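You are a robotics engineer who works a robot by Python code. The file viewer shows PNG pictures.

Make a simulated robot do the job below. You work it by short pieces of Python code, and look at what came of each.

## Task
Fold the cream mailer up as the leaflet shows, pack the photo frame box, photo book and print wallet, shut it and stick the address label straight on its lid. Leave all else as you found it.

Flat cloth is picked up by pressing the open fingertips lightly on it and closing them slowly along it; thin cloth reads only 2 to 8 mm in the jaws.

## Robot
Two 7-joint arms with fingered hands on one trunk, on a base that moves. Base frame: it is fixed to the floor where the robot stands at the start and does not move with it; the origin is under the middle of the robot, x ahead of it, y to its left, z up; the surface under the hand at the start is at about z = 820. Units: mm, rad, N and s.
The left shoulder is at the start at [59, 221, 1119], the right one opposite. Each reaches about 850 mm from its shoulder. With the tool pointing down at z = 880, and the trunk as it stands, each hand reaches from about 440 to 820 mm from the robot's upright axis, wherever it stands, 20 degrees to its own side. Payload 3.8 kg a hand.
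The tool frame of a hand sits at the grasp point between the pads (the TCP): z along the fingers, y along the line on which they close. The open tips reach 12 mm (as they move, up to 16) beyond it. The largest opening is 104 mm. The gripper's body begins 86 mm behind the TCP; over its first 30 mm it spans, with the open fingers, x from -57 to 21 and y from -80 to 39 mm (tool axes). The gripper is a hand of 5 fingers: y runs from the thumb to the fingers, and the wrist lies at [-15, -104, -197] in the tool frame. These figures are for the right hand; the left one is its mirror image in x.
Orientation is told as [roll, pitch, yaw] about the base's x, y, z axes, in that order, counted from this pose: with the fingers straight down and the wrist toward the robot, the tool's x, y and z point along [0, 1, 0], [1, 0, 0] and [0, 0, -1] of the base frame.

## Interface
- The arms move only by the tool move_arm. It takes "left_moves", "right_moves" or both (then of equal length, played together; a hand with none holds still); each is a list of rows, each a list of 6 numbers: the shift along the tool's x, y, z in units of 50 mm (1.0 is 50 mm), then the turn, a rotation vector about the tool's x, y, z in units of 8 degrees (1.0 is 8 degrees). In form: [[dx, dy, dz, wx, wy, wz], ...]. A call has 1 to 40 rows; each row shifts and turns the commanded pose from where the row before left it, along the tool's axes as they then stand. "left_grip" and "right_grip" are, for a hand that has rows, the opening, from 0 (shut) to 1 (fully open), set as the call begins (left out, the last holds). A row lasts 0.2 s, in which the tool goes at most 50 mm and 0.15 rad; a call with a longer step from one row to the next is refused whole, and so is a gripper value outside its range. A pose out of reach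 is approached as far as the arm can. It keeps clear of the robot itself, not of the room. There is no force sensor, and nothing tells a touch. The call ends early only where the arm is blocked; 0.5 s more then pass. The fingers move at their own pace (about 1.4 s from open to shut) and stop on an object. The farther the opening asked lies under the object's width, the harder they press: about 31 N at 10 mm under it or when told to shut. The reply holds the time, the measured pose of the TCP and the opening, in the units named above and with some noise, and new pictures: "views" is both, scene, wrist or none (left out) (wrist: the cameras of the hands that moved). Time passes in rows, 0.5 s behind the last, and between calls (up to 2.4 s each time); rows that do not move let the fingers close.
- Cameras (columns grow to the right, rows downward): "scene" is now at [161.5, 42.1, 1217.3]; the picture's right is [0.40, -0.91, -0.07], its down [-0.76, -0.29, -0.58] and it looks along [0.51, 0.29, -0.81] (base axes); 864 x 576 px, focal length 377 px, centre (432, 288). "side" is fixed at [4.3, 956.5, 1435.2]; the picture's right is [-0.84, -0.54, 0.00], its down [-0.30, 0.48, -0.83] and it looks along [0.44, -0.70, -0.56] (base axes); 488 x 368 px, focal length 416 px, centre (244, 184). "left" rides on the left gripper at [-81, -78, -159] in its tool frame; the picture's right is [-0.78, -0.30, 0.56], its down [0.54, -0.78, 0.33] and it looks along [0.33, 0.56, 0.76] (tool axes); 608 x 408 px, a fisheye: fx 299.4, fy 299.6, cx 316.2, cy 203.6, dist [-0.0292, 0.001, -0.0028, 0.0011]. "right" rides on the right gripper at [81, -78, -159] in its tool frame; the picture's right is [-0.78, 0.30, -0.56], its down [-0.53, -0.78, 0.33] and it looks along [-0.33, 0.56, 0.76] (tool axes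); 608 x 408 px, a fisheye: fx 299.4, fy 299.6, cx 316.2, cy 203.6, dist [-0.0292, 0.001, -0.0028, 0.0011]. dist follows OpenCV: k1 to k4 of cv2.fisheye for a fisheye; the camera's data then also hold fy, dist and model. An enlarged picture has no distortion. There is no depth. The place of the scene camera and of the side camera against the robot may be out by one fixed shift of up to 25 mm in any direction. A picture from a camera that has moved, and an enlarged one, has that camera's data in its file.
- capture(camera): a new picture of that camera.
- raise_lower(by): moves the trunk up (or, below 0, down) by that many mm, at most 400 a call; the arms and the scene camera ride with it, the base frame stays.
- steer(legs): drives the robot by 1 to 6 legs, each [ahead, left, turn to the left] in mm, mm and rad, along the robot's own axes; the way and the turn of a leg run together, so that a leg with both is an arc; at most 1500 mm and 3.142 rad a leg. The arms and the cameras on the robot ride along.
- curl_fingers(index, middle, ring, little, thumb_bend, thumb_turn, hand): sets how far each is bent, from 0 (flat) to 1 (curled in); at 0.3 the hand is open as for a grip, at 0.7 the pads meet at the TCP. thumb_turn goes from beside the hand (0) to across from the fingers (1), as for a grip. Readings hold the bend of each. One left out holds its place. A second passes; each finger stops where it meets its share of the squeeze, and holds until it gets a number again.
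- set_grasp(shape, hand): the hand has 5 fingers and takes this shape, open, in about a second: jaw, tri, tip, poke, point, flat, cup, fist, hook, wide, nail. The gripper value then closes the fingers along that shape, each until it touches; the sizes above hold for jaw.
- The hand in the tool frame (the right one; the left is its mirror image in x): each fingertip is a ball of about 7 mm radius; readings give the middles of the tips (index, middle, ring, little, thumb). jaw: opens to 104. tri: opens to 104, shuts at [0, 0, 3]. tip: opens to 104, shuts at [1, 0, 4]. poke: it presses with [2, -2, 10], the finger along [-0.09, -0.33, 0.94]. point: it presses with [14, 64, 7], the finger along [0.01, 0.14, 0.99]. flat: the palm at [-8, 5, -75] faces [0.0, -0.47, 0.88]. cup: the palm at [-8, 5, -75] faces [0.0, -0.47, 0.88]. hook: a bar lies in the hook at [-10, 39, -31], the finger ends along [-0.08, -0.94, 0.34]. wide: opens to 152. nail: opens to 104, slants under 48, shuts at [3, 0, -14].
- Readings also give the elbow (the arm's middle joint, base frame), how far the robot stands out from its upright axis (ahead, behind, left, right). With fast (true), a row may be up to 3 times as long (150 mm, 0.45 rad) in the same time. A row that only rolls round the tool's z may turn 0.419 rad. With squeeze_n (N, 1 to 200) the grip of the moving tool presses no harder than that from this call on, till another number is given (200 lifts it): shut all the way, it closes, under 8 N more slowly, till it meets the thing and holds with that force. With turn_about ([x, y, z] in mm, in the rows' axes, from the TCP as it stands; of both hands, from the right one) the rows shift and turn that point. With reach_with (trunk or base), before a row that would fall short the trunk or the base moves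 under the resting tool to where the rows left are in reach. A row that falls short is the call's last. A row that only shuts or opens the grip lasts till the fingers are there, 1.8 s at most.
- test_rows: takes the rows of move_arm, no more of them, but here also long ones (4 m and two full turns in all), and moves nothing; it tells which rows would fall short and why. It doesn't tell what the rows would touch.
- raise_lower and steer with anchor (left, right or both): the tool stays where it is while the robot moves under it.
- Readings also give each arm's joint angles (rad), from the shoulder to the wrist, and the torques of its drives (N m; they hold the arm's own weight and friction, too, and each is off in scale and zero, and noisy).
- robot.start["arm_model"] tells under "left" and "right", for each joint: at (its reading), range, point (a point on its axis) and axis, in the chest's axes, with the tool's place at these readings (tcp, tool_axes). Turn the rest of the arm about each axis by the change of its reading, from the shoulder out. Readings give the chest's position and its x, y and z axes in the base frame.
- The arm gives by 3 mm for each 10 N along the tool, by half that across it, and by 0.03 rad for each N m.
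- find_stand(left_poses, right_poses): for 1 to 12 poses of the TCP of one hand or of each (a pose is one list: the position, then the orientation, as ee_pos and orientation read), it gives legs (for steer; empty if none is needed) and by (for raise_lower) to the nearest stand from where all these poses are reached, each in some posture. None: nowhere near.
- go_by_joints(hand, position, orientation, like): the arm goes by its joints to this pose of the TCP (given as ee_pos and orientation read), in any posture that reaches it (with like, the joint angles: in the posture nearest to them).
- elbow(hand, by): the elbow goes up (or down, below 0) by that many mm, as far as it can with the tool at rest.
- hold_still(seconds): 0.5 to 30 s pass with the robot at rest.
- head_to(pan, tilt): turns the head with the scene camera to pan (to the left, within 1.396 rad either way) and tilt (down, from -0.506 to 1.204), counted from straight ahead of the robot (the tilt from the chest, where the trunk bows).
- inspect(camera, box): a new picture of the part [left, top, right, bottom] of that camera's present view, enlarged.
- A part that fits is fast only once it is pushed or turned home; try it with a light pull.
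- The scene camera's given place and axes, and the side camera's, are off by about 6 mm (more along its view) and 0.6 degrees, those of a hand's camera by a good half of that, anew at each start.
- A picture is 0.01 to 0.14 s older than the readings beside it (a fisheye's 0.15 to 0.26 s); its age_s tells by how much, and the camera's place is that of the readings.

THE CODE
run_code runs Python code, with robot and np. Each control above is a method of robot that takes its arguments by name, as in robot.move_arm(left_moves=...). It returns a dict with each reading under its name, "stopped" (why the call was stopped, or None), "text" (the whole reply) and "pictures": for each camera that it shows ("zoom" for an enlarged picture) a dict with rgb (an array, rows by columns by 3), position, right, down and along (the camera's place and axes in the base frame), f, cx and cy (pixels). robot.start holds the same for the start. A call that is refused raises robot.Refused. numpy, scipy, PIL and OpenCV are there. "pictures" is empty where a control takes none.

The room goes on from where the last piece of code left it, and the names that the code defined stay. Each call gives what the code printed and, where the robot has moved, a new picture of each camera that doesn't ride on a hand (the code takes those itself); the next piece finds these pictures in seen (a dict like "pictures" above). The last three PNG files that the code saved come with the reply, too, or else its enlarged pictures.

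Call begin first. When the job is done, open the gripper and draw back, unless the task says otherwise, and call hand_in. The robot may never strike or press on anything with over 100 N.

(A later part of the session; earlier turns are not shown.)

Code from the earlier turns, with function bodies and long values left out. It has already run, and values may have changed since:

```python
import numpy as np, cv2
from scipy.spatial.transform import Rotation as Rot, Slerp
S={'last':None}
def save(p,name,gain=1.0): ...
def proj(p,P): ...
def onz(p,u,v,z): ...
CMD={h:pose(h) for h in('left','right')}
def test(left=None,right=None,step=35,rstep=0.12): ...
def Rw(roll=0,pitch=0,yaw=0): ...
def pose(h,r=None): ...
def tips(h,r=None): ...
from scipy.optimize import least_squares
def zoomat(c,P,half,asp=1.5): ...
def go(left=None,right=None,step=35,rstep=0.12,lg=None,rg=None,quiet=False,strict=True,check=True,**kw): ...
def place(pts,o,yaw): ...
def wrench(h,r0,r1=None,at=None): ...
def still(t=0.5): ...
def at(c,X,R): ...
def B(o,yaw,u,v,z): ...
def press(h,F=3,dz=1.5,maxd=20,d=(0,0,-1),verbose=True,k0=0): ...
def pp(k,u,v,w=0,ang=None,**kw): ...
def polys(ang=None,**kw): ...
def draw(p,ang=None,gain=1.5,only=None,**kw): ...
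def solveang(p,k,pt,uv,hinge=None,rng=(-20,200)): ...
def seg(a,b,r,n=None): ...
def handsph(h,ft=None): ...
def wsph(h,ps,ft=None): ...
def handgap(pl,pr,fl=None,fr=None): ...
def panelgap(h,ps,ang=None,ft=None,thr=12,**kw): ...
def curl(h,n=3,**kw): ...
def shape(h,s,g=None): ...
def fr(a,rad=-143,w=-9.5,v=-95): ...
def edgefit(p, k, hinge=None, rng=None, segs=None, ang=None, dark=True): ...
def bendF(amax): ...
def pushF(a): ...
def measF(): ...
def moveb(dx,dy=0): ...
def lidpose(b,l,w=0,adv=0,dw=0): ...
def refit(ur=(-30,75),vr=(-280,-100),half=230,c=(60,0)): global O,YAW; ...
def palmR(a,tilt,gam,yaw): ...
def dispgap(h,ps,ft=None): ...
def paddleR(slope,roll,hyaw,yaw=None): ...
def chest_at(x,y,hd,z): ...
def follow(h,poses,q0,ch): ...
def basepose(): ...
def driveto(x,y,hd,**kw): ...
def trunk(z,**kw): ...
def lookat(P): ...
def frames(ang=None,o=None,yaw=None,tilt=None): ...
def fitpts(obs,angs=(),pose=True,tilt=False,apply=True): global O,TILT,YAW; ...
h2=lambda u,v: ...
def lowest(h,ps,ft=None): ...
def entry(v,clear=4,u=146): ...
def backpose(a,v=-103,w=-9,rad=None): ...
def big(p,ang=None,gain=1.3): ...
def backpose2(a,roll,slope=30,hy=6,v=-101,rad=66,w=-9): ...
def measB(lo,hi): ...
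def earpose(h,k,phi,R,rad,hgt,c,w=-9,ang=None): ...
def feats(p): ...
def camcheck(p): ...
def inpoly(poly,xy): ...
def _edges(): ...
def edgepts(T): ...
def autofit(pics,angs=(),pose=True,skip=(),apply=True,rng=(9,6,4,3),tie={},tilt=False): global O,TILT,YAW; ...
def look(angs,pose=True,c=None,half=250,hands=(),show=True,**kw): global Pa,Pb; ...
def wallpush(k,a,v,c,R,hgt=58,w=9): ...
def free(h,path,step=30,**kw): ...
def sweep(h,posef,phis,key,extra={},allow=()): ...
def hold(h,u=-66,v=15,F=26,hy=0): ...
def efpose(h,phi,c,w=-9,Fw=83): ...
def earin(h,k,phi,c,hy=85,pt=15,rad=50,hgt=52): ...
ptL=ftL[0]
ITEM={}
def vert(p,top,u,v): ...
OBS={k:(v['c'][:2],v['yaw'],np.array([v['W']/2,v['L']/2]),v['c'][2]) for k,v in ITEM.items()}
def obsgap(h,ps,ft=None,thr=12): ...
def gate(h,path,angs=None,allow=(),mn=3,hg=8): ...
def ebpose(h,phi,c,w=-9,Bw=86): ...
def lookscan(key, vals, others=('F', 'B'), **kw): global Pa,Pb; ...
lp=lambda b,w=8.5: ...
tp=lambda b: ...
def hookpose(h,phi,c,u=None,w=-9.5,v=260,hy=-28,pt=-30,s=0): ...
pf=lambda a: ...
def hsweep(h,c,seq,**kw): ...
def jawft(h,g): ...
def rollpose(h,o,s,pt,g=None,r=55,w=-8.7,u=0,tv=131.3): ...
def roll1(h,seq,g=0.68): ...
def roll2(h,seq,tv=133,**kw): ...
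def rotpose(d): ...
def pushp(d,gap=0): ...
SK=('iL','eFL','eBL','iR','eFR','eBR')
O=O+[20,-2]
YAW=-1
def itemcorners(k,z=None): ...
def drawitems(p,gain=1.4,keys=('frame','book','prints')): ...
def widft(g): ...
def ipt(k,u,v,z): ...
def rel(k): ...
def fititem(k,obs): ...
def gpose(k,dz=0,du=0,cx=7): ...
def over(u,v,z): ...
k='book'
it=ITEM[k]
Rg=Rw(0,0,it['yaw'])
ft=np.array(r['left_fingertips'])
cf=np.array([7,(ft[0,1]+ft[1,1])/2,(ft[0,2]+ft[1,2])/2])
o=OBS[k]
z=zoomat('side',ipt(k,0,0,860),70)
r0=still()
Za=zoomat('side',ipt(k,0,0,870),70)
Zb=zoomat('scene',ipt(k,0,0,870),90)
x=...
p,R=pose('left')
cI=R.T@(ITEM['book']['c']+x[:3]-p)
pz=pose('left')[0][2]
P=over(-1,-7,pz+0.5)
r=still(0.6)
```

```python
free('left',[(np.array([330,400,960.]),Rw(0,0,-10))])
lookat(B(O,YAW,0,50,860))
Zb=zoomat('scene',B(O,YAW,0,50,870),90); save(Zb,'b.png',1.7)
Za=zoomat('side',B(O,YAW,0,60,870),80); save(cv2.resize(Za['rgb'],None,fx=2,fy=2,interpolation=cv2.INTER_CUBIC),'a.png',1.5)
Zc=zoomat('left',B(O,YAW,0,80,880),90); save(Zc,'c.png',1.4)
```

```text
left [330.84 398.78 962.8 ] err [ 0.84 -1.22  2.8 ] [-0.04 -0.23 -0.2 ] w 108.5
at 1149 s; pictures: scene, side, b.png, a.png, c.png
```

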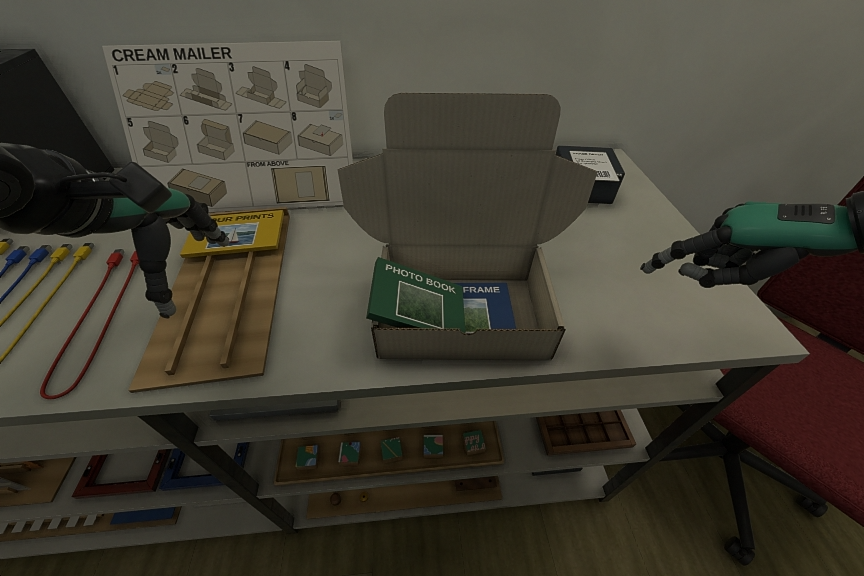

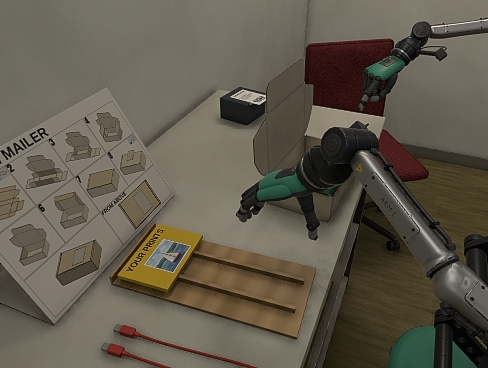

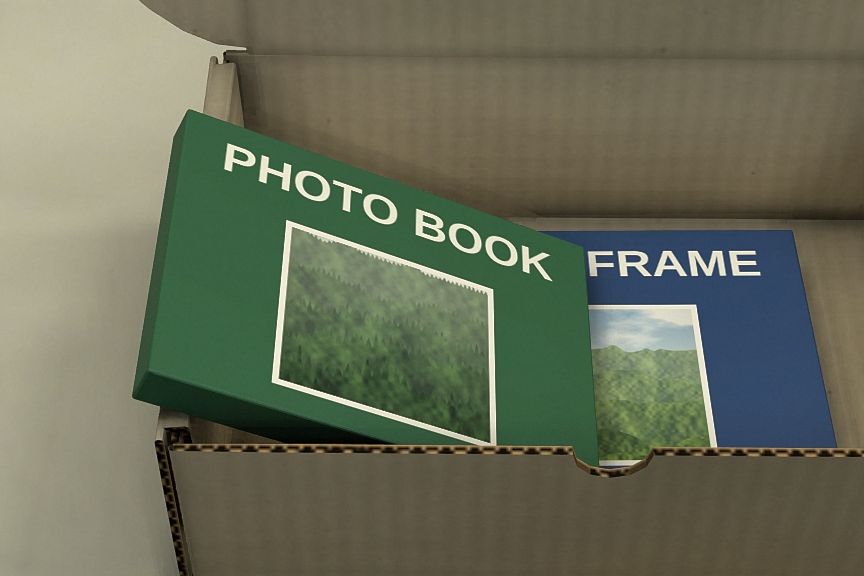

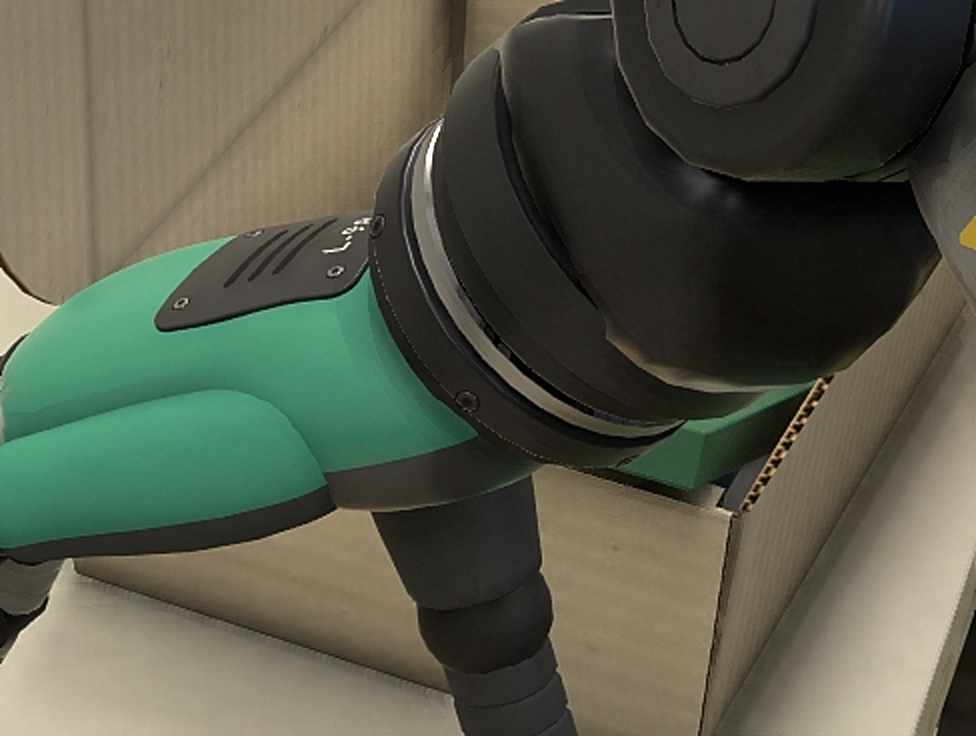

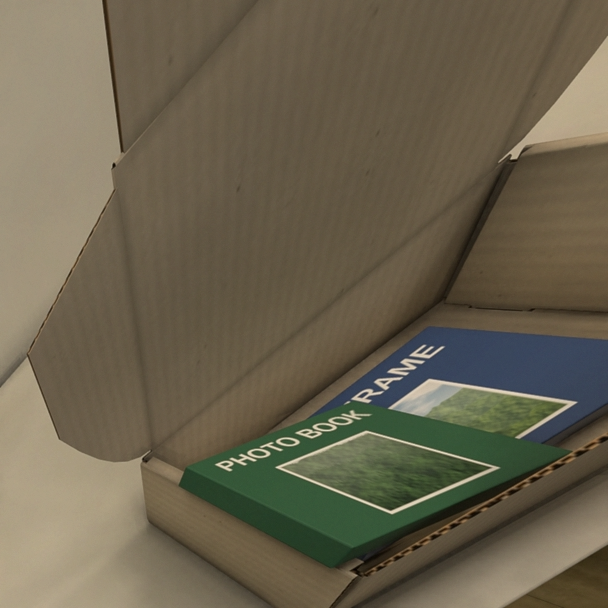

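```python
ITEM['book']['c']=B(O,YAW,-10,60,885); ITEM['book']['yaw']=YAW
x=fititem('book',[(Zb,1,1,(189,110)),(Zb,-1,1,(147,372)),(Zb,1,-1,(583,246)),(Zc,1,1,(185,465)),(Zc,-1,1,(350,544)),(Zc,1,-1,(359,404)),(Zc,-1,-1,(573,450))])
it=ITEM['book']; Rbk=Rot.from_euler('xyz',[x[3],x[4],it['yaw']+x[5]],degrees=True).as_matrix(); cbk=it['c']+x[:3]
def uv(P): P=np.asarray(P,float); return np.concatenate([place(P[...,:2]-O,(0,0),-YAW),P[...,2:]],-1).round(1)
for su in(-1,1):
    for sv in(-1,1): print(su,sv,uv(cbk+Rbk@[su*51.1,sv*69.7,0]),uv(cbk+Rbk@[su*51.1,sv*69.7,-13]))
print('frame BR',uv(onz(Zb,793,230,841.5)),uv(onz(Zc,426,327,841.5)))
```

```text
[-9.3  4.1  1.6 25.5 -0.5 -0.5] 4.9
-1 -1 [-71.    0.8 856.1] [-70.9   6.4 844.4]
-1 1 [-70.5 126.6 916.2] [-70.4 132.2 904.5]
1 -1 [ 31.1  -0.1 857. ] [ 31.3   5.5 845.3]
1 1 [ 31.7 125.7 917.1] [ 31.8 131.3 905.3]
frame BR [ 55.4 -74.6 841.5] [ 54.5 -75.1 841.5]
at 1149 s; pictures: none, as the robot has not moved
```

```python
shape('left','point')
Rp=Rw(0,-25,YAW-35)
pb=lambda u:at(ptL,B(O,YAW,u,121,909),Rp)
print(panelgap('left',pb(-56),thr=12))
free('left',[(pb(-95)[0]+[10,60,60],Rw(0,-15,YAW-45)),(pb(-95)[0]+[0,0,20],Rp),pb(-95),pb(-84)],step=20,mn=1.5)
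print(uv(tips('left')[0]))
r0=still(); go(left=pb(-59),step=3); print(wrench('left',r0),uv(tips('left')[0]))
go(left=[pb(-75),(pb(-85)[0]+[0,10,30],Rp)],step=10)
Zb=zoomat('scene',B(O,YAW,0,50,870),90); save(Zb,'b.png',1.7)
Zc=zoomat('left',B(O,YAW,0,70,880),90); save(Zc,'c.png',1.4)
```

```text
left point [0.29, 1.0, 1.0, 1.0, 0.98, 0.87] [[-13.6, 63.2, 0.0], [9.9, -7.4, -56.5], [24.9, -9.8, -63.1], [37.3, -10.1, -66.4], [-18.2, 31.1, -27.3]]
{'eFL': (5.4, [-14, 63, 0]), 'oL': (2.5, [-14, 63, 0]), 'sL': (1.6, [-14, 63, 0]), 'iL': (2.0, [-14, 63, 0])}
left [237.85 235.96 884.6 ] err [ 2.14 -2.14  3.13] [ 0.05  0.06 -0.15] w 96.3
[-81.5 118.3 911.2]
left [262.52 234.26 883.1 ] err [ 1.92 -1.46  1.63] [ 0.12  0.15 -0.15] w 0.2
[-3.38  2.48  1.  ] [-55.8 119.5 909.8]
left [236.02 247.74 912.1 ] err [ 1.3  -0.46  0.63] [ 0.05  0.06 -0.15] w 0.2
at 1159 s; pictures: scene, side, b.png, c.png
```

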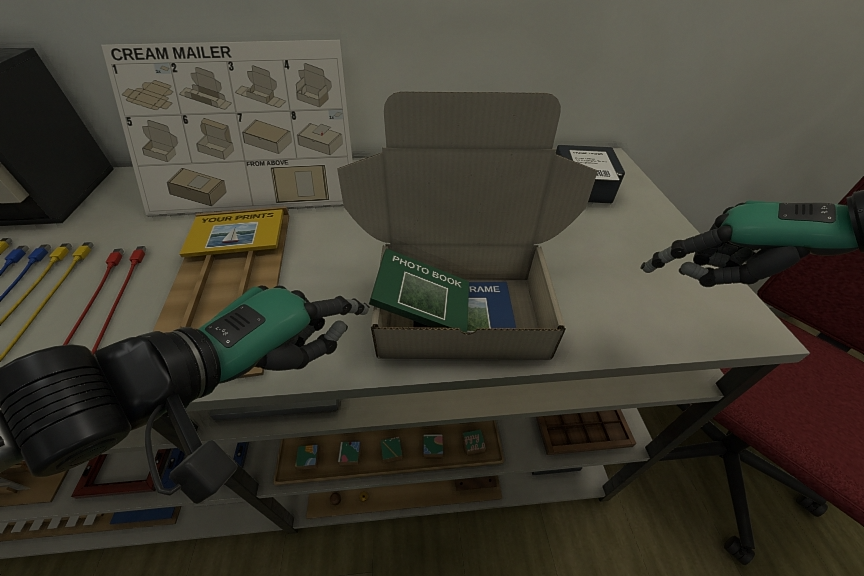

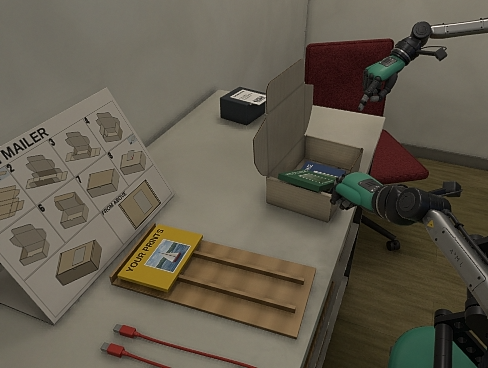

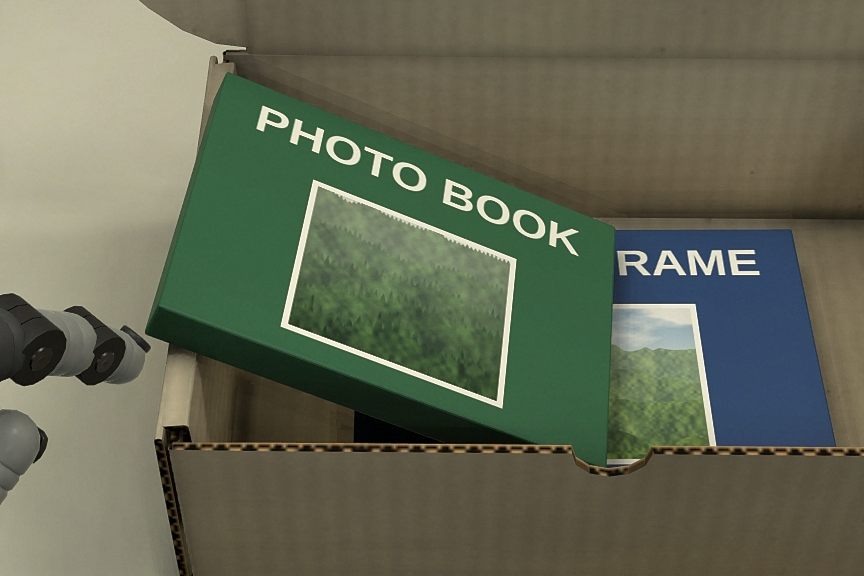

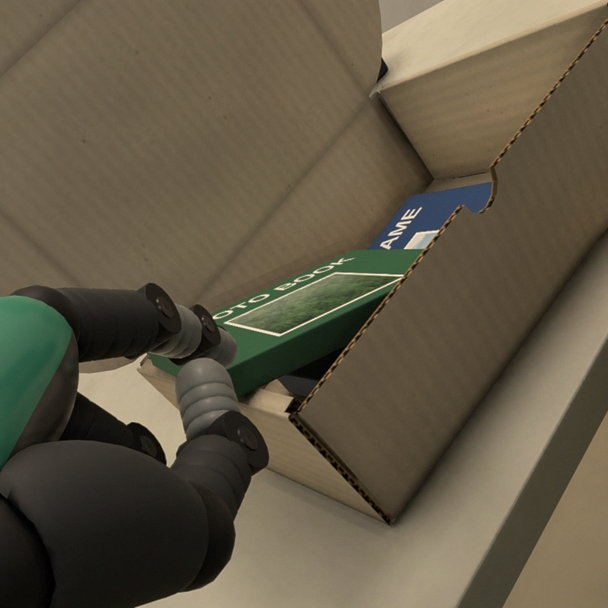

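```python
def fititem2(k,obs):
    it=ITEM[k]
    def pts(x,su,sv,w): return it['c']+x[:3]+Rot.from_euler('xyz',[x[3],x[4],it['yaw']+x[5]],degrees=True).apply([su*it['W']/2,sv*it['L']/2,-w*it['t']])
    s=least_squares(lambda x:np.concatenate([proj(p,pts(x,su,sv,w))-uv for p,su,sv,w,uv in obs]),np.array([0,0,0,20,0,0.])*(k=='book')); print(s.x.round(1),np.abs(s.fun).max().round(1)); x=s.x
    return it['c']+x[:3],Rot.from_euler('xyz',[x[3],x[4],it['yaw']+x[5]],degrees=True).as_matrix()
cbk,Rbk=fititem2('book',[(Zb,1,1,0,(227,72)),(Zb,-1,1,0,(158,307)),(Zb,1,-1,0,(617,226)),(Zb,-1,1,1,(146,333)),(Zc,1,-1,0,(353,250)),(Zc,-1,1,0,(229,367))])
for su in(-1,1):
    for sv in(-1,1): print(su,sv,uv(cbk+Rbk@[su*51.1,sv*69.7,0]),uv(cbk+Rbk@[su*51.1,sv*69.7,-13]))
Rg=Rbk@Rw(0,0,0)
G=at([7,0,2.5],cbk+Rbk@[0,3,-10],Rg); print(uv(G[0]))
for g in(0.74,0.76,0.66):
    print(g,panelgap('left',G,ft=widft(g),thr=15),panelgap('left',(G[0]-Rg[:,2]*40,Rg),ft=widft(g),thr=15),panelgap('left',(G[0]+[0,0,40],Rg),ft=widft(g),thr=15))
print(handgap(G,pose('right'),widft(0.75)))
print(test(left=[(G[0]+[-20,0,70],Rg),G]))
```

```text
[ 6.7 -3.6  0.7 24.1  0.7 -5.3] 8.9
-1 -1 [-60.   -1.5 857.9] [-59.7   3.8 846. ]
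-1 1 [-47.6 125.1 914.8] [-47.3 130.4 902.9]
1 -1 [ 41.7 -10.9 856.6] [ 42.1  -5.6 844.7]
1 1 [ 54.1 115.7 913.5] [ 54.5 121.  901.6]
[ -3.1  56.5 877.2]
0.74 {'F': (5.1, [0, -64, -1]), 'B': (6.6, [11, 70, -14]), 'lid': (6.6, [11, 70, -14])} {'F': (14.7, [0, -64, -1]), 'lid': (10.1, [11, 70, -14])} {'lid': (9.3, [11, 70, -14])}
0.76 {'F': (4.0, [0, -65, -1]), 'B': (5.6, [11, 71, -15]), 'lid': (5.7, [11, 71, -15])} {'F': (14.5, [0, -65, -1]), 'lid': (9.1, [11, 71, -15])} {'lid': (8.3, [11, 71, -15])}
0.66 {'F': (10.2, [-3, -57, -18]), 'B': (11.5, [11, 65, -12]), 'lid': (11.9, [11, 65, -12])} {'lid': (14.9, [11, 65, -12])} {'lid': (14.1, [11, 65, -12])}
118.69827694226802
every row is in reach
left fingertips at the last pose, as now bent (base frame): [[384.0, 161.0, 872.0], [315.0, 161.0, 934.0], [313.0, 172.0, 946.0], [313.0, 182.0, 955.0], [352.0, 147.0, 895.0]]
at 1159 s; pictures: scene, side
```

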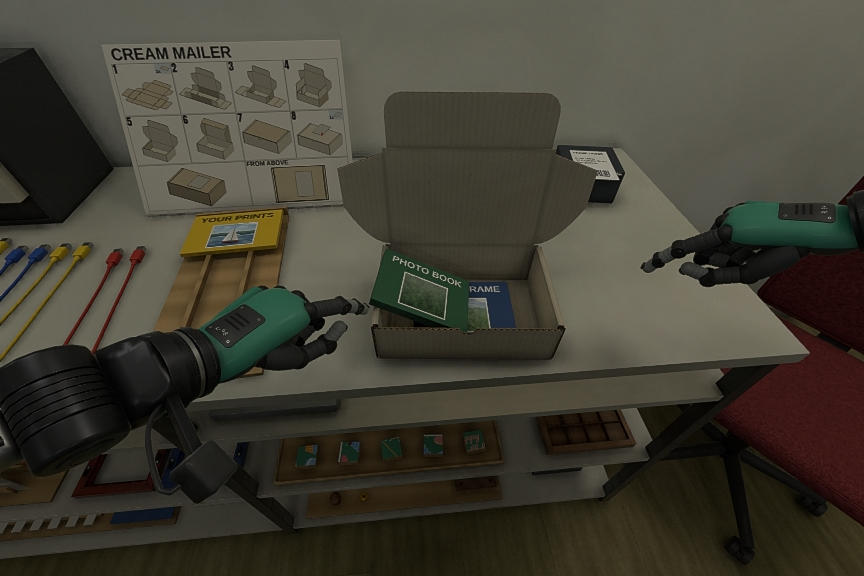

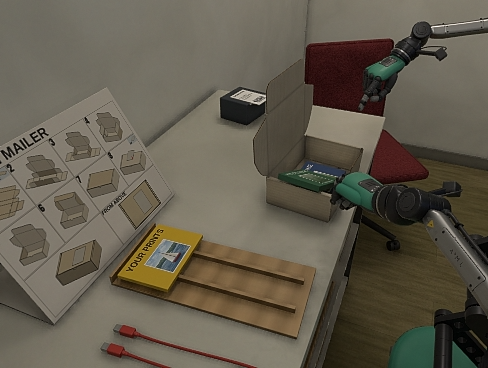

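```python
free('left',[(np.array([255,230,960.]),Rw(0,-5,YAW-15))])
shape('left','wide',0.75)
zt=Rg[:,2]
free('left',[(G[0]-zt*75+[-15,0,0],Rg),(G[0]-zt*45,Rg),(G[0]-zt*22,Rg)],step=15)
print(((tips('left')-cbk)@Rbk).round(1))
Zb=zoomat('scene',B(O,YAW,0,50,870),90); save(Zb,'b.png',1.7)
Za=zoomat('side',B(O,YAW,0,60,890),80); save(cv2.resize(Za['rgb'],None,fx=2,fy=2,interpolation=cv2.INTER_CUBIC),'a.png',1.5)
Zc=zoomat('left',B(O,YAW,0,60,880),80); save(Zc,'c.png',1.4)
```

```text
left [256.11 228.87 961.4 ] err [ 1.11 -1.13  1.4 ] [-0.12  0.    0.18] w 0.2
left wide [0.28, 0.27, 0.27, 0.25, 0.19, 0.97] [[-5.8, 63.3, -0.2], [10.6, 63.0, 1.2], [26.3, 64.3, -3.0], [42.3, 61.9, -23.2], [0.1, -63.9, -1.2]]
left [344.46 109.3  898.9 ] err [ 1.25 -1.2   1.62] [ 0.08  0.06 -0.26] w 114.6
[[ 64.7 -10.3  16.6]
 [ 64.5   6.1  15.2]
 [ 65.8  21.8  19.5]
 [ 63.7  38.8  39.2]
 [-62.5  -3.8  17.5]]
at 1169 s; pictures: scene, side, b.png, a.png, c.png
```

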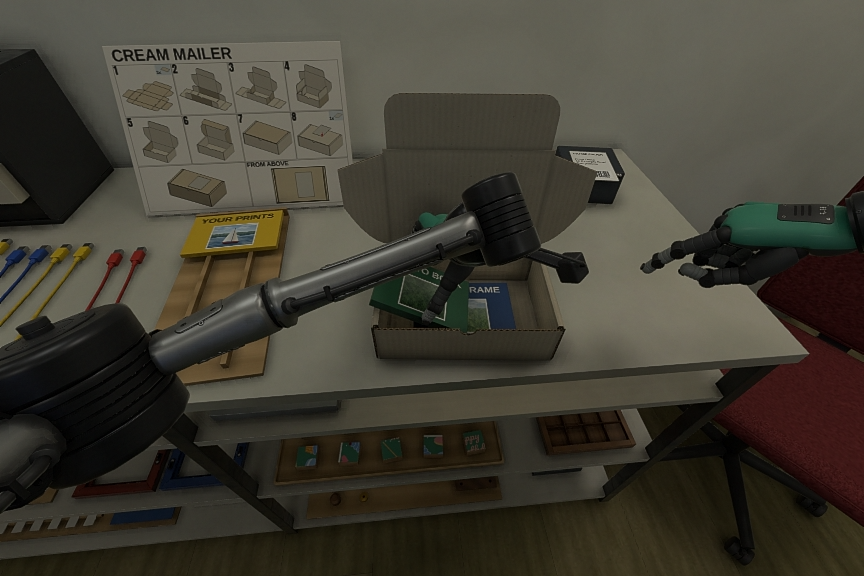

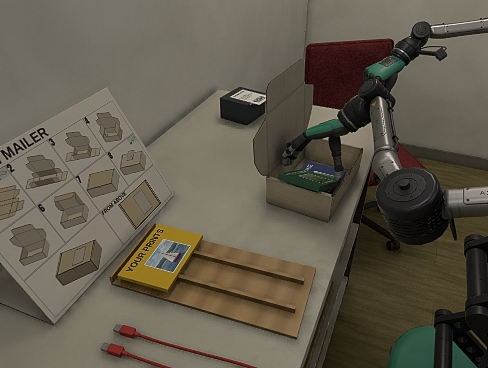

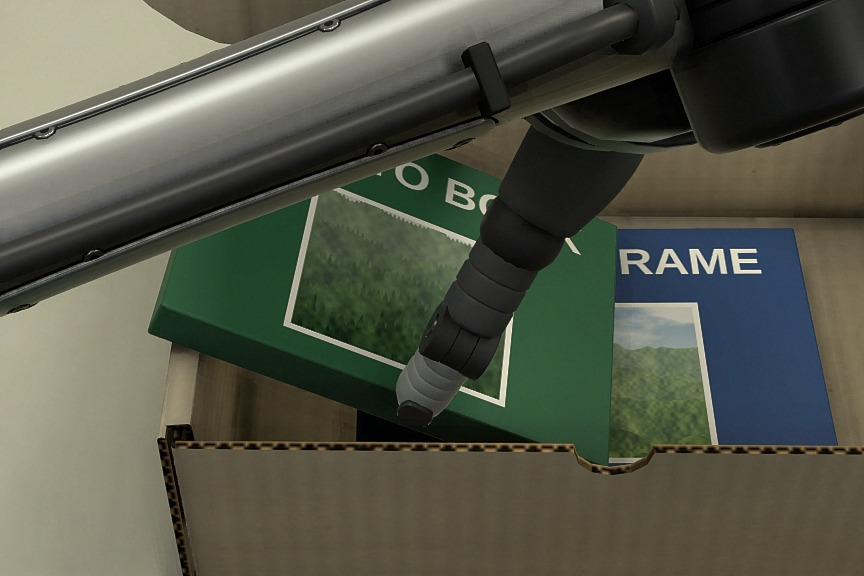

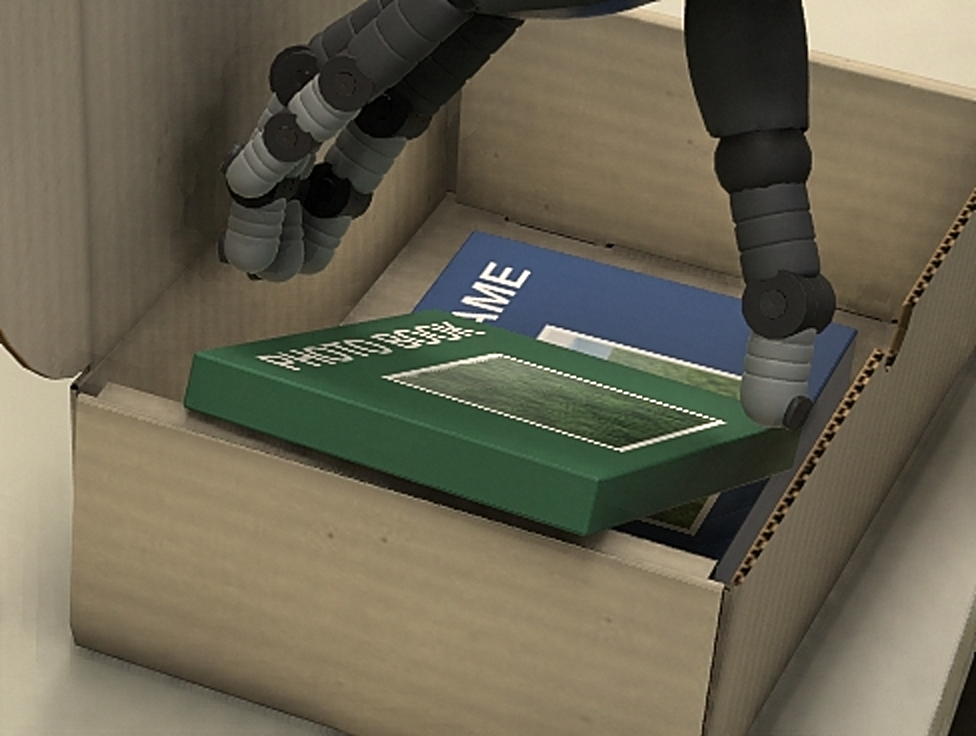

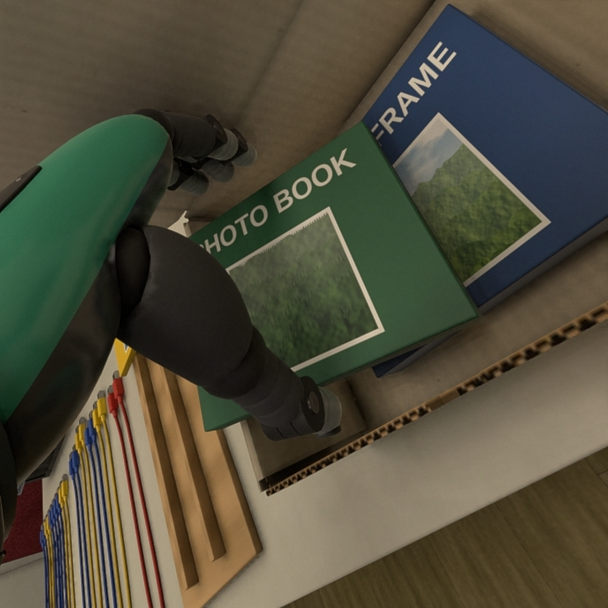

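```python
obs=[(Za,1,1,0,(97.5,176.5)),(Za,-1,1,0,(299,240)),(Za,1,1,1,(92.5,202.5)),(Za,-1,1,1,(292.5,267.5)),(Za,1,-1,0,(220,155.5)),(Zc,1,-1,0,(364,123)),(Zc,-1,-1,0,(480,316)),(Zc,-1,1,0,(205,431)),(Zb,1,-1,0,(617,225)),(Zb,-1,1,0,(160,306)),(Zb,-1,1,1,(148,331))]
for t in(13,15):
    ITEM['book']['t']=t; cbk,Rbk=fititem2('book',obs)
ITEM['book']['t']=13; cbk,Rbk=fititem2('book',obs)
for su in(-1,1):
    for sv in(-1,1): print(su,sv,uv(cbk+Rbk@[su*51.1,sv*69.7,0]),uv(cbk+Rbk@[su*51.1,sv*69.7,-13]))
Rg=Rbk@Rw(0,-1,0)
G=at([6,0,2.5],cbk+Rbk@[-1,3,-12],Rg)
go(left=G,step=5); print(((tips('left')-cbk)@Rbk).round(1))
go(left=[G]*5,lg=0.55,squeeze_n=20); r=still(0.5); print(r['left_width'],((tips('left')-cbk)@Rbk).round(1))
Za=zoomat('side',B(O,YAW,0,60,890),80); save(cv2.resize(Za['rgb'],None,fx=2,fy=2,interpolation=cv2.INTER_CUBIC),'a.png',1.5)
```

```text
[ 5.1 -3.2  1.4 23.7  1.6 -5.9] 5.6
[ 5.1 -3.4  1.7 24.1  1.5 -5.9] 5.5
[ 5.1 -3.2  1.4 23.7  1.6 -5.9] 5.6
-1 -1 [-62.7  -0.8 859.8] [-62.5   4.4 847.9]
-1 1 [-48.1 126.  915.8] [-47.9 131.2 903.9]
1 -1 [ 38.9 -11.3 856.9] [ 39.1  -6.1 845. ]
1 1 [ 53.6 115.5 912.9] [ 53.8 120.8 901. ]
left [343.6  121.42 878.3 ] err [ 1.43 -0.24  1.79] [ 0.03 -0.03 -0.11] w 114.6
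[[ 63.6  -8.1  -6.5]
 [ 63.4   8.3  -7.9]
 [ 64.6  24.   -3.6]
 [ 62.1  41.   16. ]
 [-63.6  -2.   -7.8]]
left [342.44 120.6  878.2 ] err [ 0.28 -1.06  1.69] [ 0.03 -0.03 -0.11] w 99.0
98.8 [[ 60.5  -9.5  -8.4]
 [ 58.2   7.9  -9.6]
 [ 57.6  24.4  -6.4]
 [ 54.1  39.9  11. ]
 [-58.4  -4.4 -10.8]]
at 1172 s; pictures: scene, side, a.png
```

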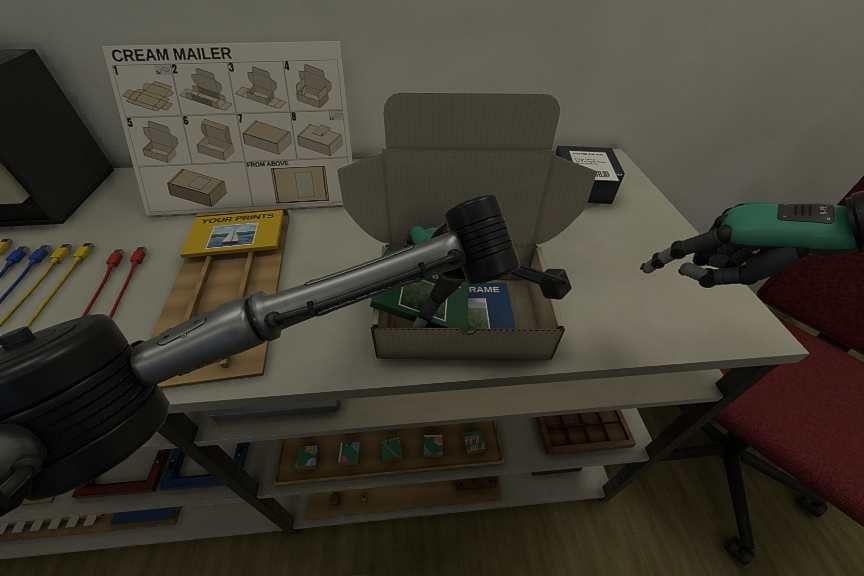

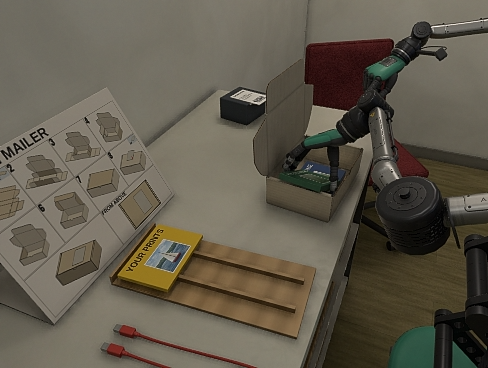

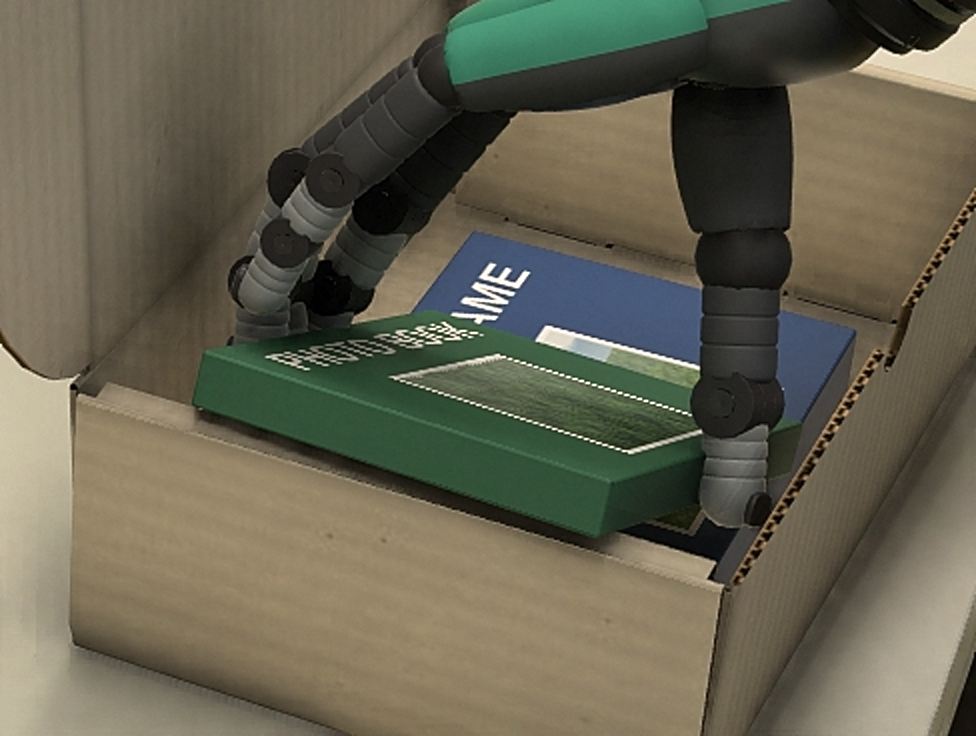

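```python
p,R=CMD['left']; relp=Rbk.T@(p-cbk); relR=Rbk.T@R
def bookpose(u,v,roll,yaw,clear):
    Rk=Rot.from_euler('xyz',[roll,0,YAW+yaw],degrees=True).as_matrix()
    zc=843+clear+13*np.cos(np.radians(roll))+69.7*np.sin(np.radians(roll))
    c=B(O,YAW,u,v,zc); return (c+Rk@relp,Rk@relR)
print(uv(cbk),uv(bookpose(-4.6,57,23.7,-6,3)[0]),uv(p))
path=[(p+[0,0,5],R),bookpose(-3,35,22,-3,7),bookpose(-2,20,17,-1,7),bookpose(-1,8,9,0,7),bookpose(-1,0,0,0,8)]
for q in path: print(panelgap('left',q,thr=8))
go(left=path,step=7,rstep=0.05); print(S['last']['left_width'])
Za=zoomat('side',B(O,YAW,0,20,870),80); save(cv2.resize(Za['rgb'],None,fx=2,fy=2,interpolation=cv2.INTER_CUBIC),'c.png',1.5)
press('left',3.5,dz=2,maxd=16)
P=(CMD['left'][0].copy(),CMD['left'][1]); P[0][2]=pose('left')[0][2]-0.5
go(left=[P]*4,lg=0.73,squeeze_n=200); r=still(0.6); print(r['left_width'],panelgap('left',pose('left'),thr=10))
go(left=[(P[0]+[0,0,30],P[1]),over(-2,-7,935),over(-20,60,945),over(-30,220,945)],step=14)
look(('B','F'),skip=SK)
```

```text
[ -4.6  57.4 886.4] [ -5.5  58.2 876. ] [ -5.8  58.6 876.5]
{'F': (7.8, [-4, -56, -18])}
{}
{}
{}
{}
left [343.01  58.31 854.1 ] err [ 2.98 -1.72 -0.4 ] [ 0.13  0.13 -0.03] w 98.5
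98.5
left 2 tip [400.24  48.58 851.57] F [ 1.58 -1.16 -1.33]
left 4 tip [399.94  48.02 850.28] F [ 1.34 -1.03 -0.27]
left 6 tip [400.13  49.1  849.64] F [-1.31  0.16  4.26]
left [341.97  59.91 850.  ] err [ 1.94 -0.13  0.  ] [ 0.24  0.12 -0.03] w 120.6
112.2 {'F': (7.2, [0, -63, 0]), 'B': (3.8, [11, 68, -13]), 'lid': (8.1, [11, 65, -41])}
left [337.19 285.06 947.6 ] err [3.74 0.38 2.6 ] [0.07 0.11 0.06] w 112.2
O [342.96  63.24] yaw -5.5 {'B': 87.0, 'F': 87.3}  n 231 med 0.27
at 1185 s; pictures: scene, side, c.png, a.png, b.png
```

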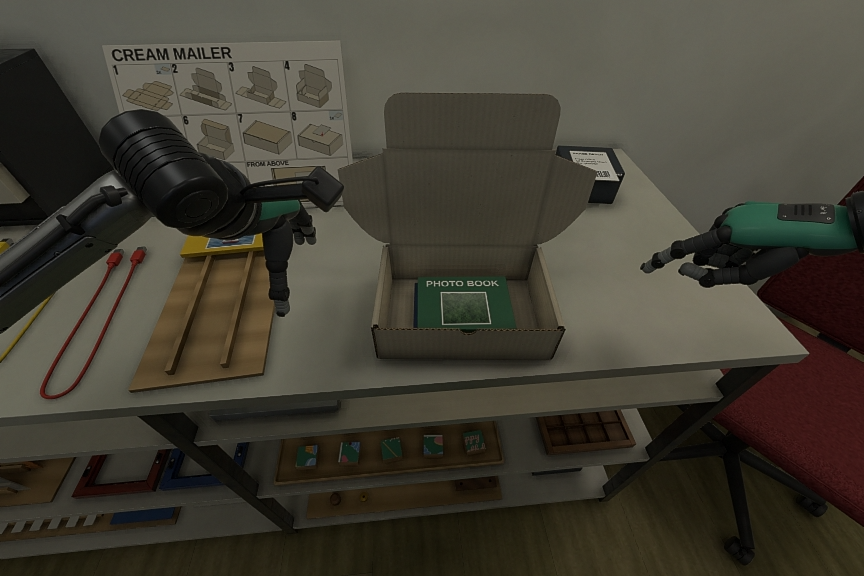

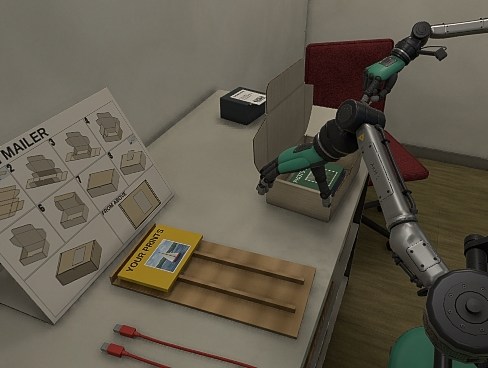

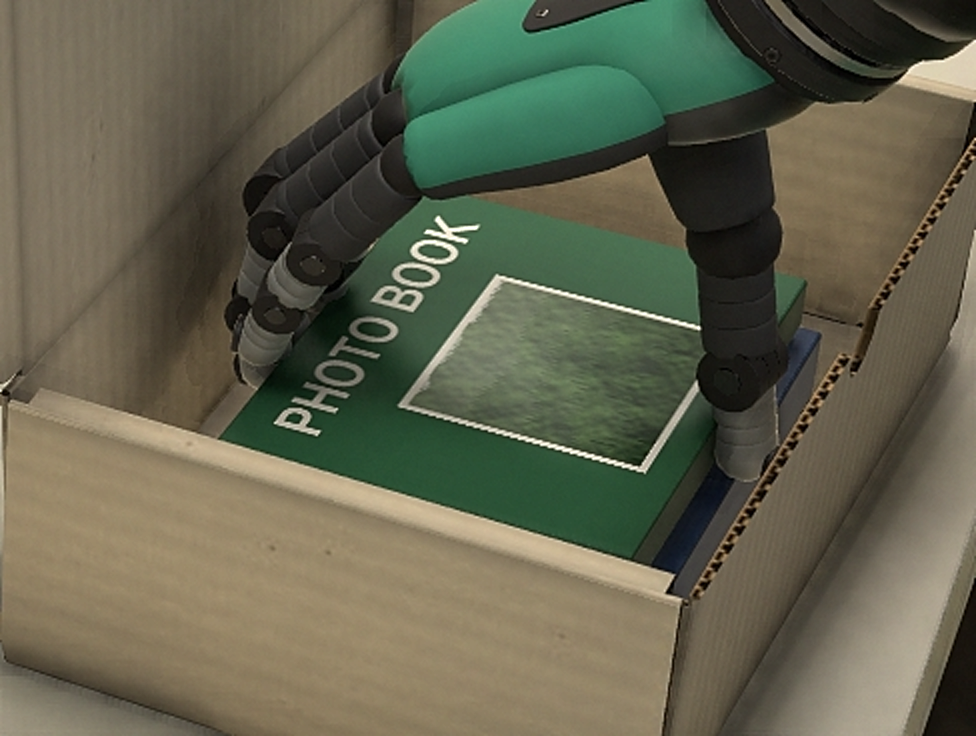

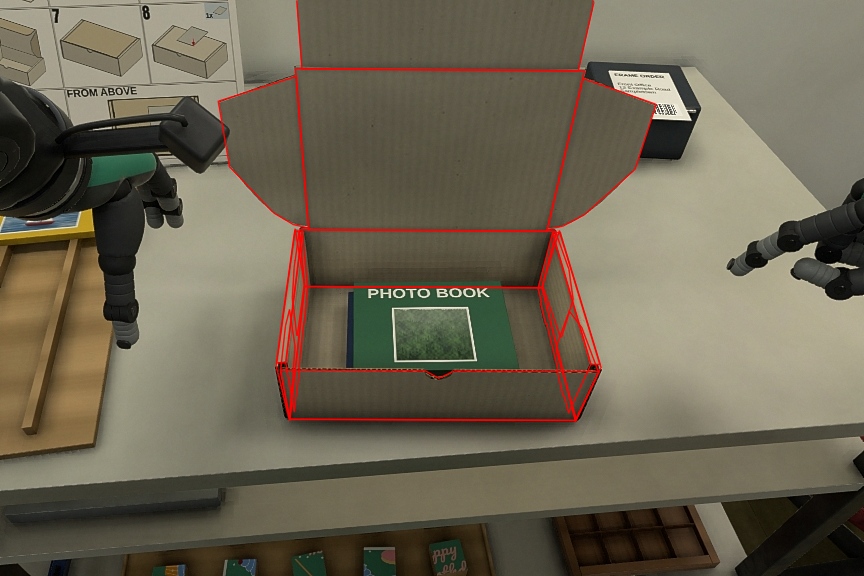

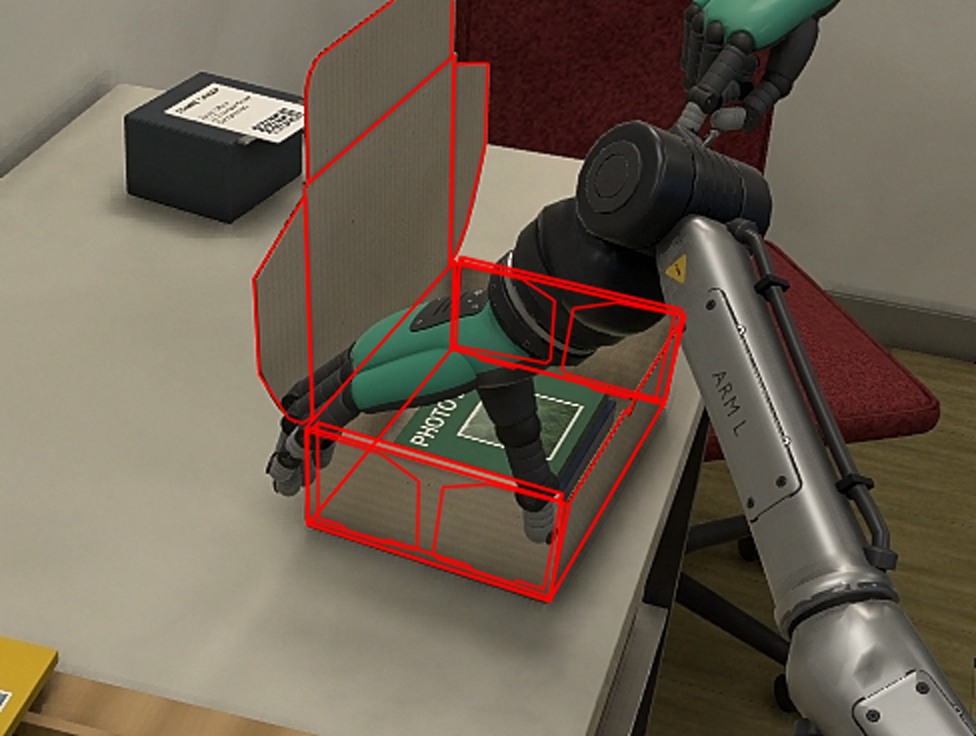

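```python
k='prints'; it=ITEM[k]; Rg=Rw(0,-1,it['yaw'])
free('left',[(np.array([370,420,935.]),Rg)])
go(left=[CMD['left']]*3,lg=0.80,quiet=True); r=still(0.6); ft=np.array(r['left_fingertips'])
cf=np.array([6,(ft[0,1]+ft[1,1])/2,(ft[0,2]+ft[1,2])/2])
P=at(cf,ipt(k,53+7.5,0,868),Rg); free('left',[(P[0]+[-40,0,35],Rg),(P[0]+[0,0,15],Rg),P],step=20); print(rel(k)[[0,1,2,4]])
e=pose('left')[0]-P[0]; print(e)
r0=still(); go(left=at(cf,ipt(k,53+7.3,0,850)-e,Rg),step=4); print(wrench('left',r0),rel(k)[[0,1,2,4]])
go(left=[at(cf,ipt(k,53+4,0,848)-e,Rg),at(cf,ipt(k,53-8,0,846.5)-e,Rg)],step=3); print(wrench('left',r0),rel(k)[[0,1,2,4]])
go(left=at(cf,ipt(k,53-3,0,846.5)-e,Rg),step=3)
Za=zoomat('side',ipt(k,0,0,860),75); save(cv2.resize(drawitems(Za,keys=('prints',)),None,fx=2,fy=2,interpolation=cv2.INTER_CUBIC),'a.png')
Zb=zoomat('scene',ipt(k,0,0,860),90); save(drawitems(Zb,keys=('prints',)),'b.png')
```

```text
left [371.71 419.36 935.5 ] err [ 1.71 -0.64  0.5 ] [ 0.22  0.1  -0.01] w 112.2
left [550.45 445.19 865.3 ] err [ 2.08 -0.47 -0.16] [ 0.34  0.11 -0.  ] w 120.5
[[ 62.3 -12.1 868.1]
 [ 62.8   3.7 867.5]
 [ 63.5  21.5 871. ]
 [-73.2  -6.2 867.5]]
[ 2.08 -0.47 -0.16]
left [549.47 445.36 849.  ] err [ 3.38 -0.76  1.38] [ 0.25 -0.24 -0.12] w 120.8
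[ 1.81 -0.1   2.32] [[ 62.3 -13.  853.1]
 [ 62.8   4.7 852.5]
 [ 62.5  21.6 855. ]
 [-74.2  -5.8 850.8]]
left [532.1  444.08 844.8 ] err [ 1.27 -1.    0.68] [ 0.35 -0.07 -0.  ] w 121.0
[ 0.11 -0.32  0.57] [[ 43.2 -12.7 847.9]
 [ 44.1   4.5 847.6]
 [ 45.   21.6 850.7]
 [-91.6  -6.1 846.8]]
left [537.76 445.75 844.  ] err [ 1.95  0.33 -0.12] [ 0.34  0.05 -0.  ] w 122.2
at 1196 s; pictures: scene, side, a.png, b.png
```

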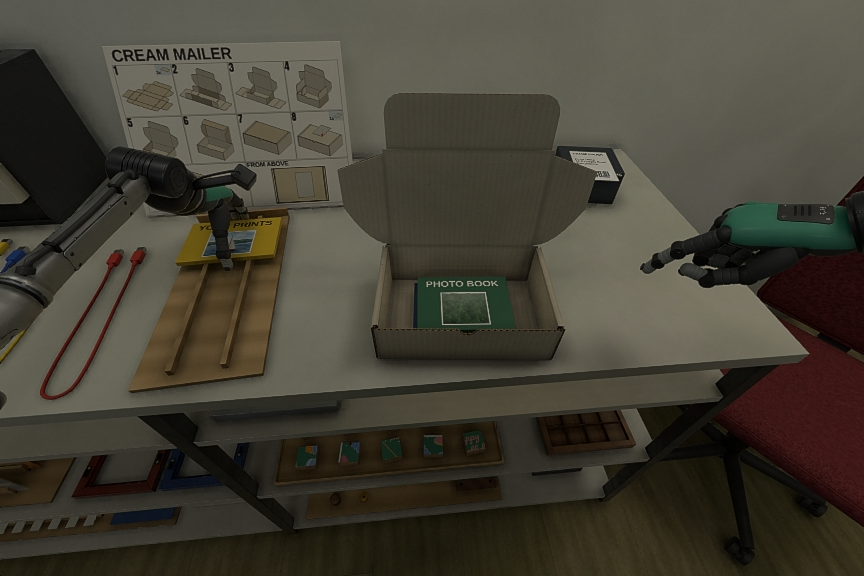

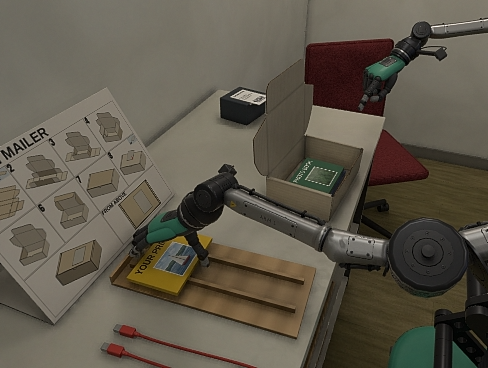

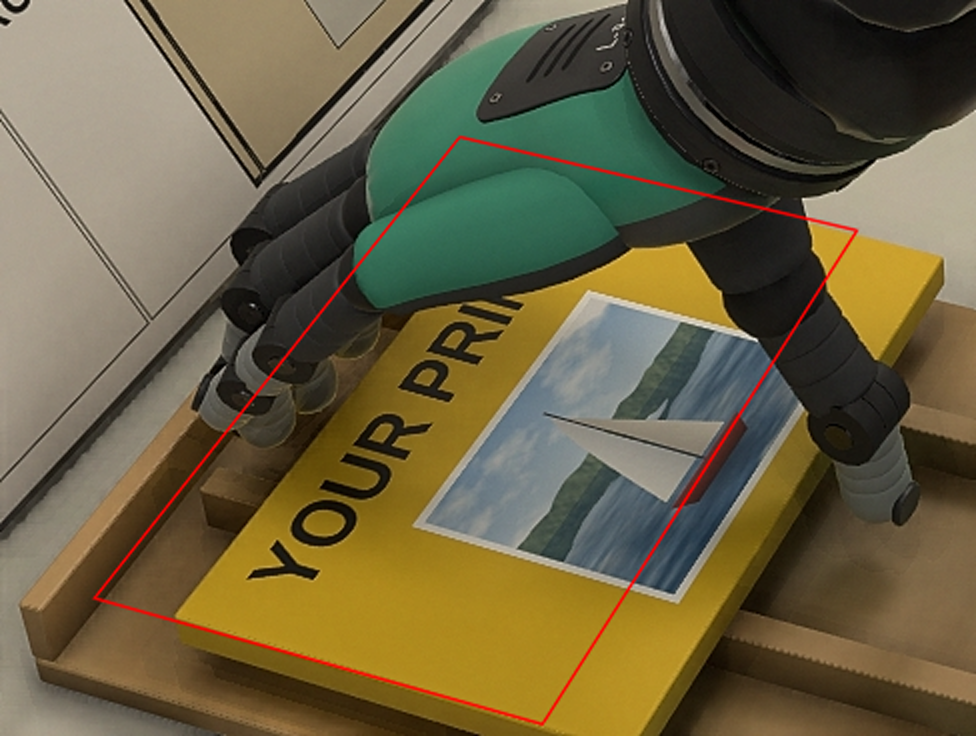

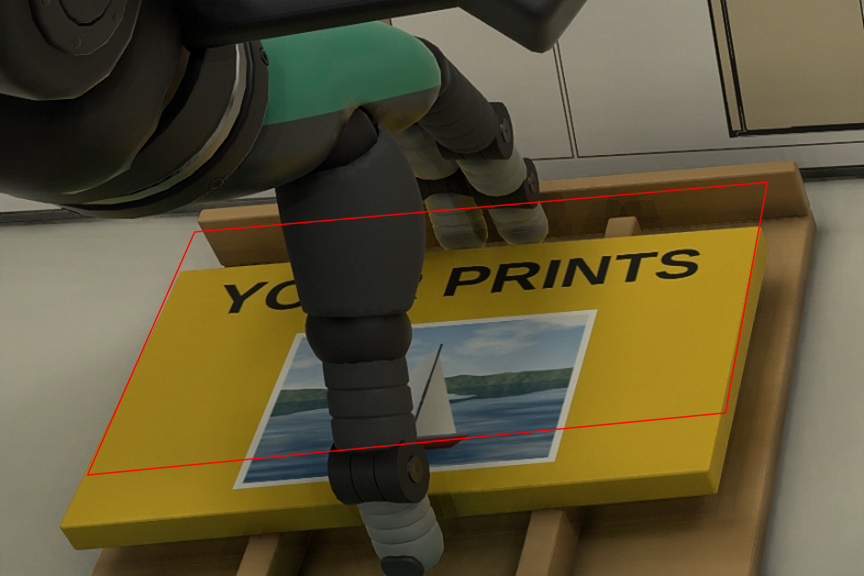

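```python
obs=[(Zb,1,1,0,(182,271)),(Zb,1,-1,0,(759,227)),(Zb,-1,-1,0,(709,471)),(Zb,-1,1,0,(61,528)),(Zb,-1,1,1,(74,549)),(Zb,-1,-1,1,(716,493)),(Za,1,1,0,(88,308.5)),(Za,-1,-1,0,(471.5,128.5))]
for t in(7,9): ITEM[k]['t']=t; c,Rk=fititem2(k,obs)
it['t']=8; it['c'][:2]=c[:2]; it['yaw']=float(Rot.from_matrix(Rk).as_euler('xyz',degrees=True)[2]); o=OBS[k]; OBS[k]=(c[:2].copy(),it['yaw'])+o[2:]
Rg=Rw(0,-1,it['yaw'])
P=at([5,0,2],ipt(k,0,0,841.5)-e,Rg); go(left=P,step=3); print(rel(k))
go(left=[P]*6,lg=0.6,squeeze_n=15); r=still(0.8); print(r['left_width'],rel(k))
r0=still(); go(left=(P[0]+[0,0,14],P[1]),step=4); print(wrench('left',r0),rel(k))
Za=zoomat('side',ipt(k,0,0,860),75); save(cv2.resize(drawitems(Za,keys=('prints',)),None,fx=2,fy=2,interpolation=cv2.INTER_CUBIC),'a.png')
Zb0=zoomat('scene',ipt(k,0,0,860),90); save(drawitems(Zb0,keys=('prints',)),'b.png')
r=still(8); print(r['left_width'])
Zb=zoomat('scene',ipt(k,0,0,860),90); save(drawitems(Zb,keys=('prints',)),'c.png')
```

```text
[-21.   -0.9  -0.3  -0.3  -0.6  -1.5] 2.5
[-20.8  -0.9   0.1  -0.2  -0.2  -1.5] 2.5
left [534.36 446.02 843.7 ] err [ 1.43 -0.76  0.04] [-0.18  0.13  0.1 ] w 122.2
[[ 66.  -11.2 846.6]
 [ 67.4   5.9 846.1]
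 [ 68.4  23.  849.1]
 [ 64.4  39.1 869.6]
 [-68.2  -5.  846. ]]
left [534.33 445.83 847.2 ] err [ 1.39 -0.96  3.54] [-0.28 -0.16 -0.01] w 97.6
98.0 [[ 58.2 -12.  846.3]
 [ 57.5   4.9 844.2]
 [ 56.4  21.3 848.4]
 [ 52.5  36.9 864.8]
 [-63.9  -5.7 844.8]]
left [534.77 445.45 857.4 ] err [ 1.83 -1.34 -0.26] [-0.17  0.02  0.05] w 103.3
[-0.43  0.23 -4.13] [[ 58.9 -12.2 856.1]
 [ 57.7   5.9 854.2]
 [ 56.5  22.8 858.1]
 [ 53.   36.5 874.9]
 [-60.9  -6.2 855.3]]
97.5
at 1209 s; pictures: scene, side, a.png, b.png, c.png
```

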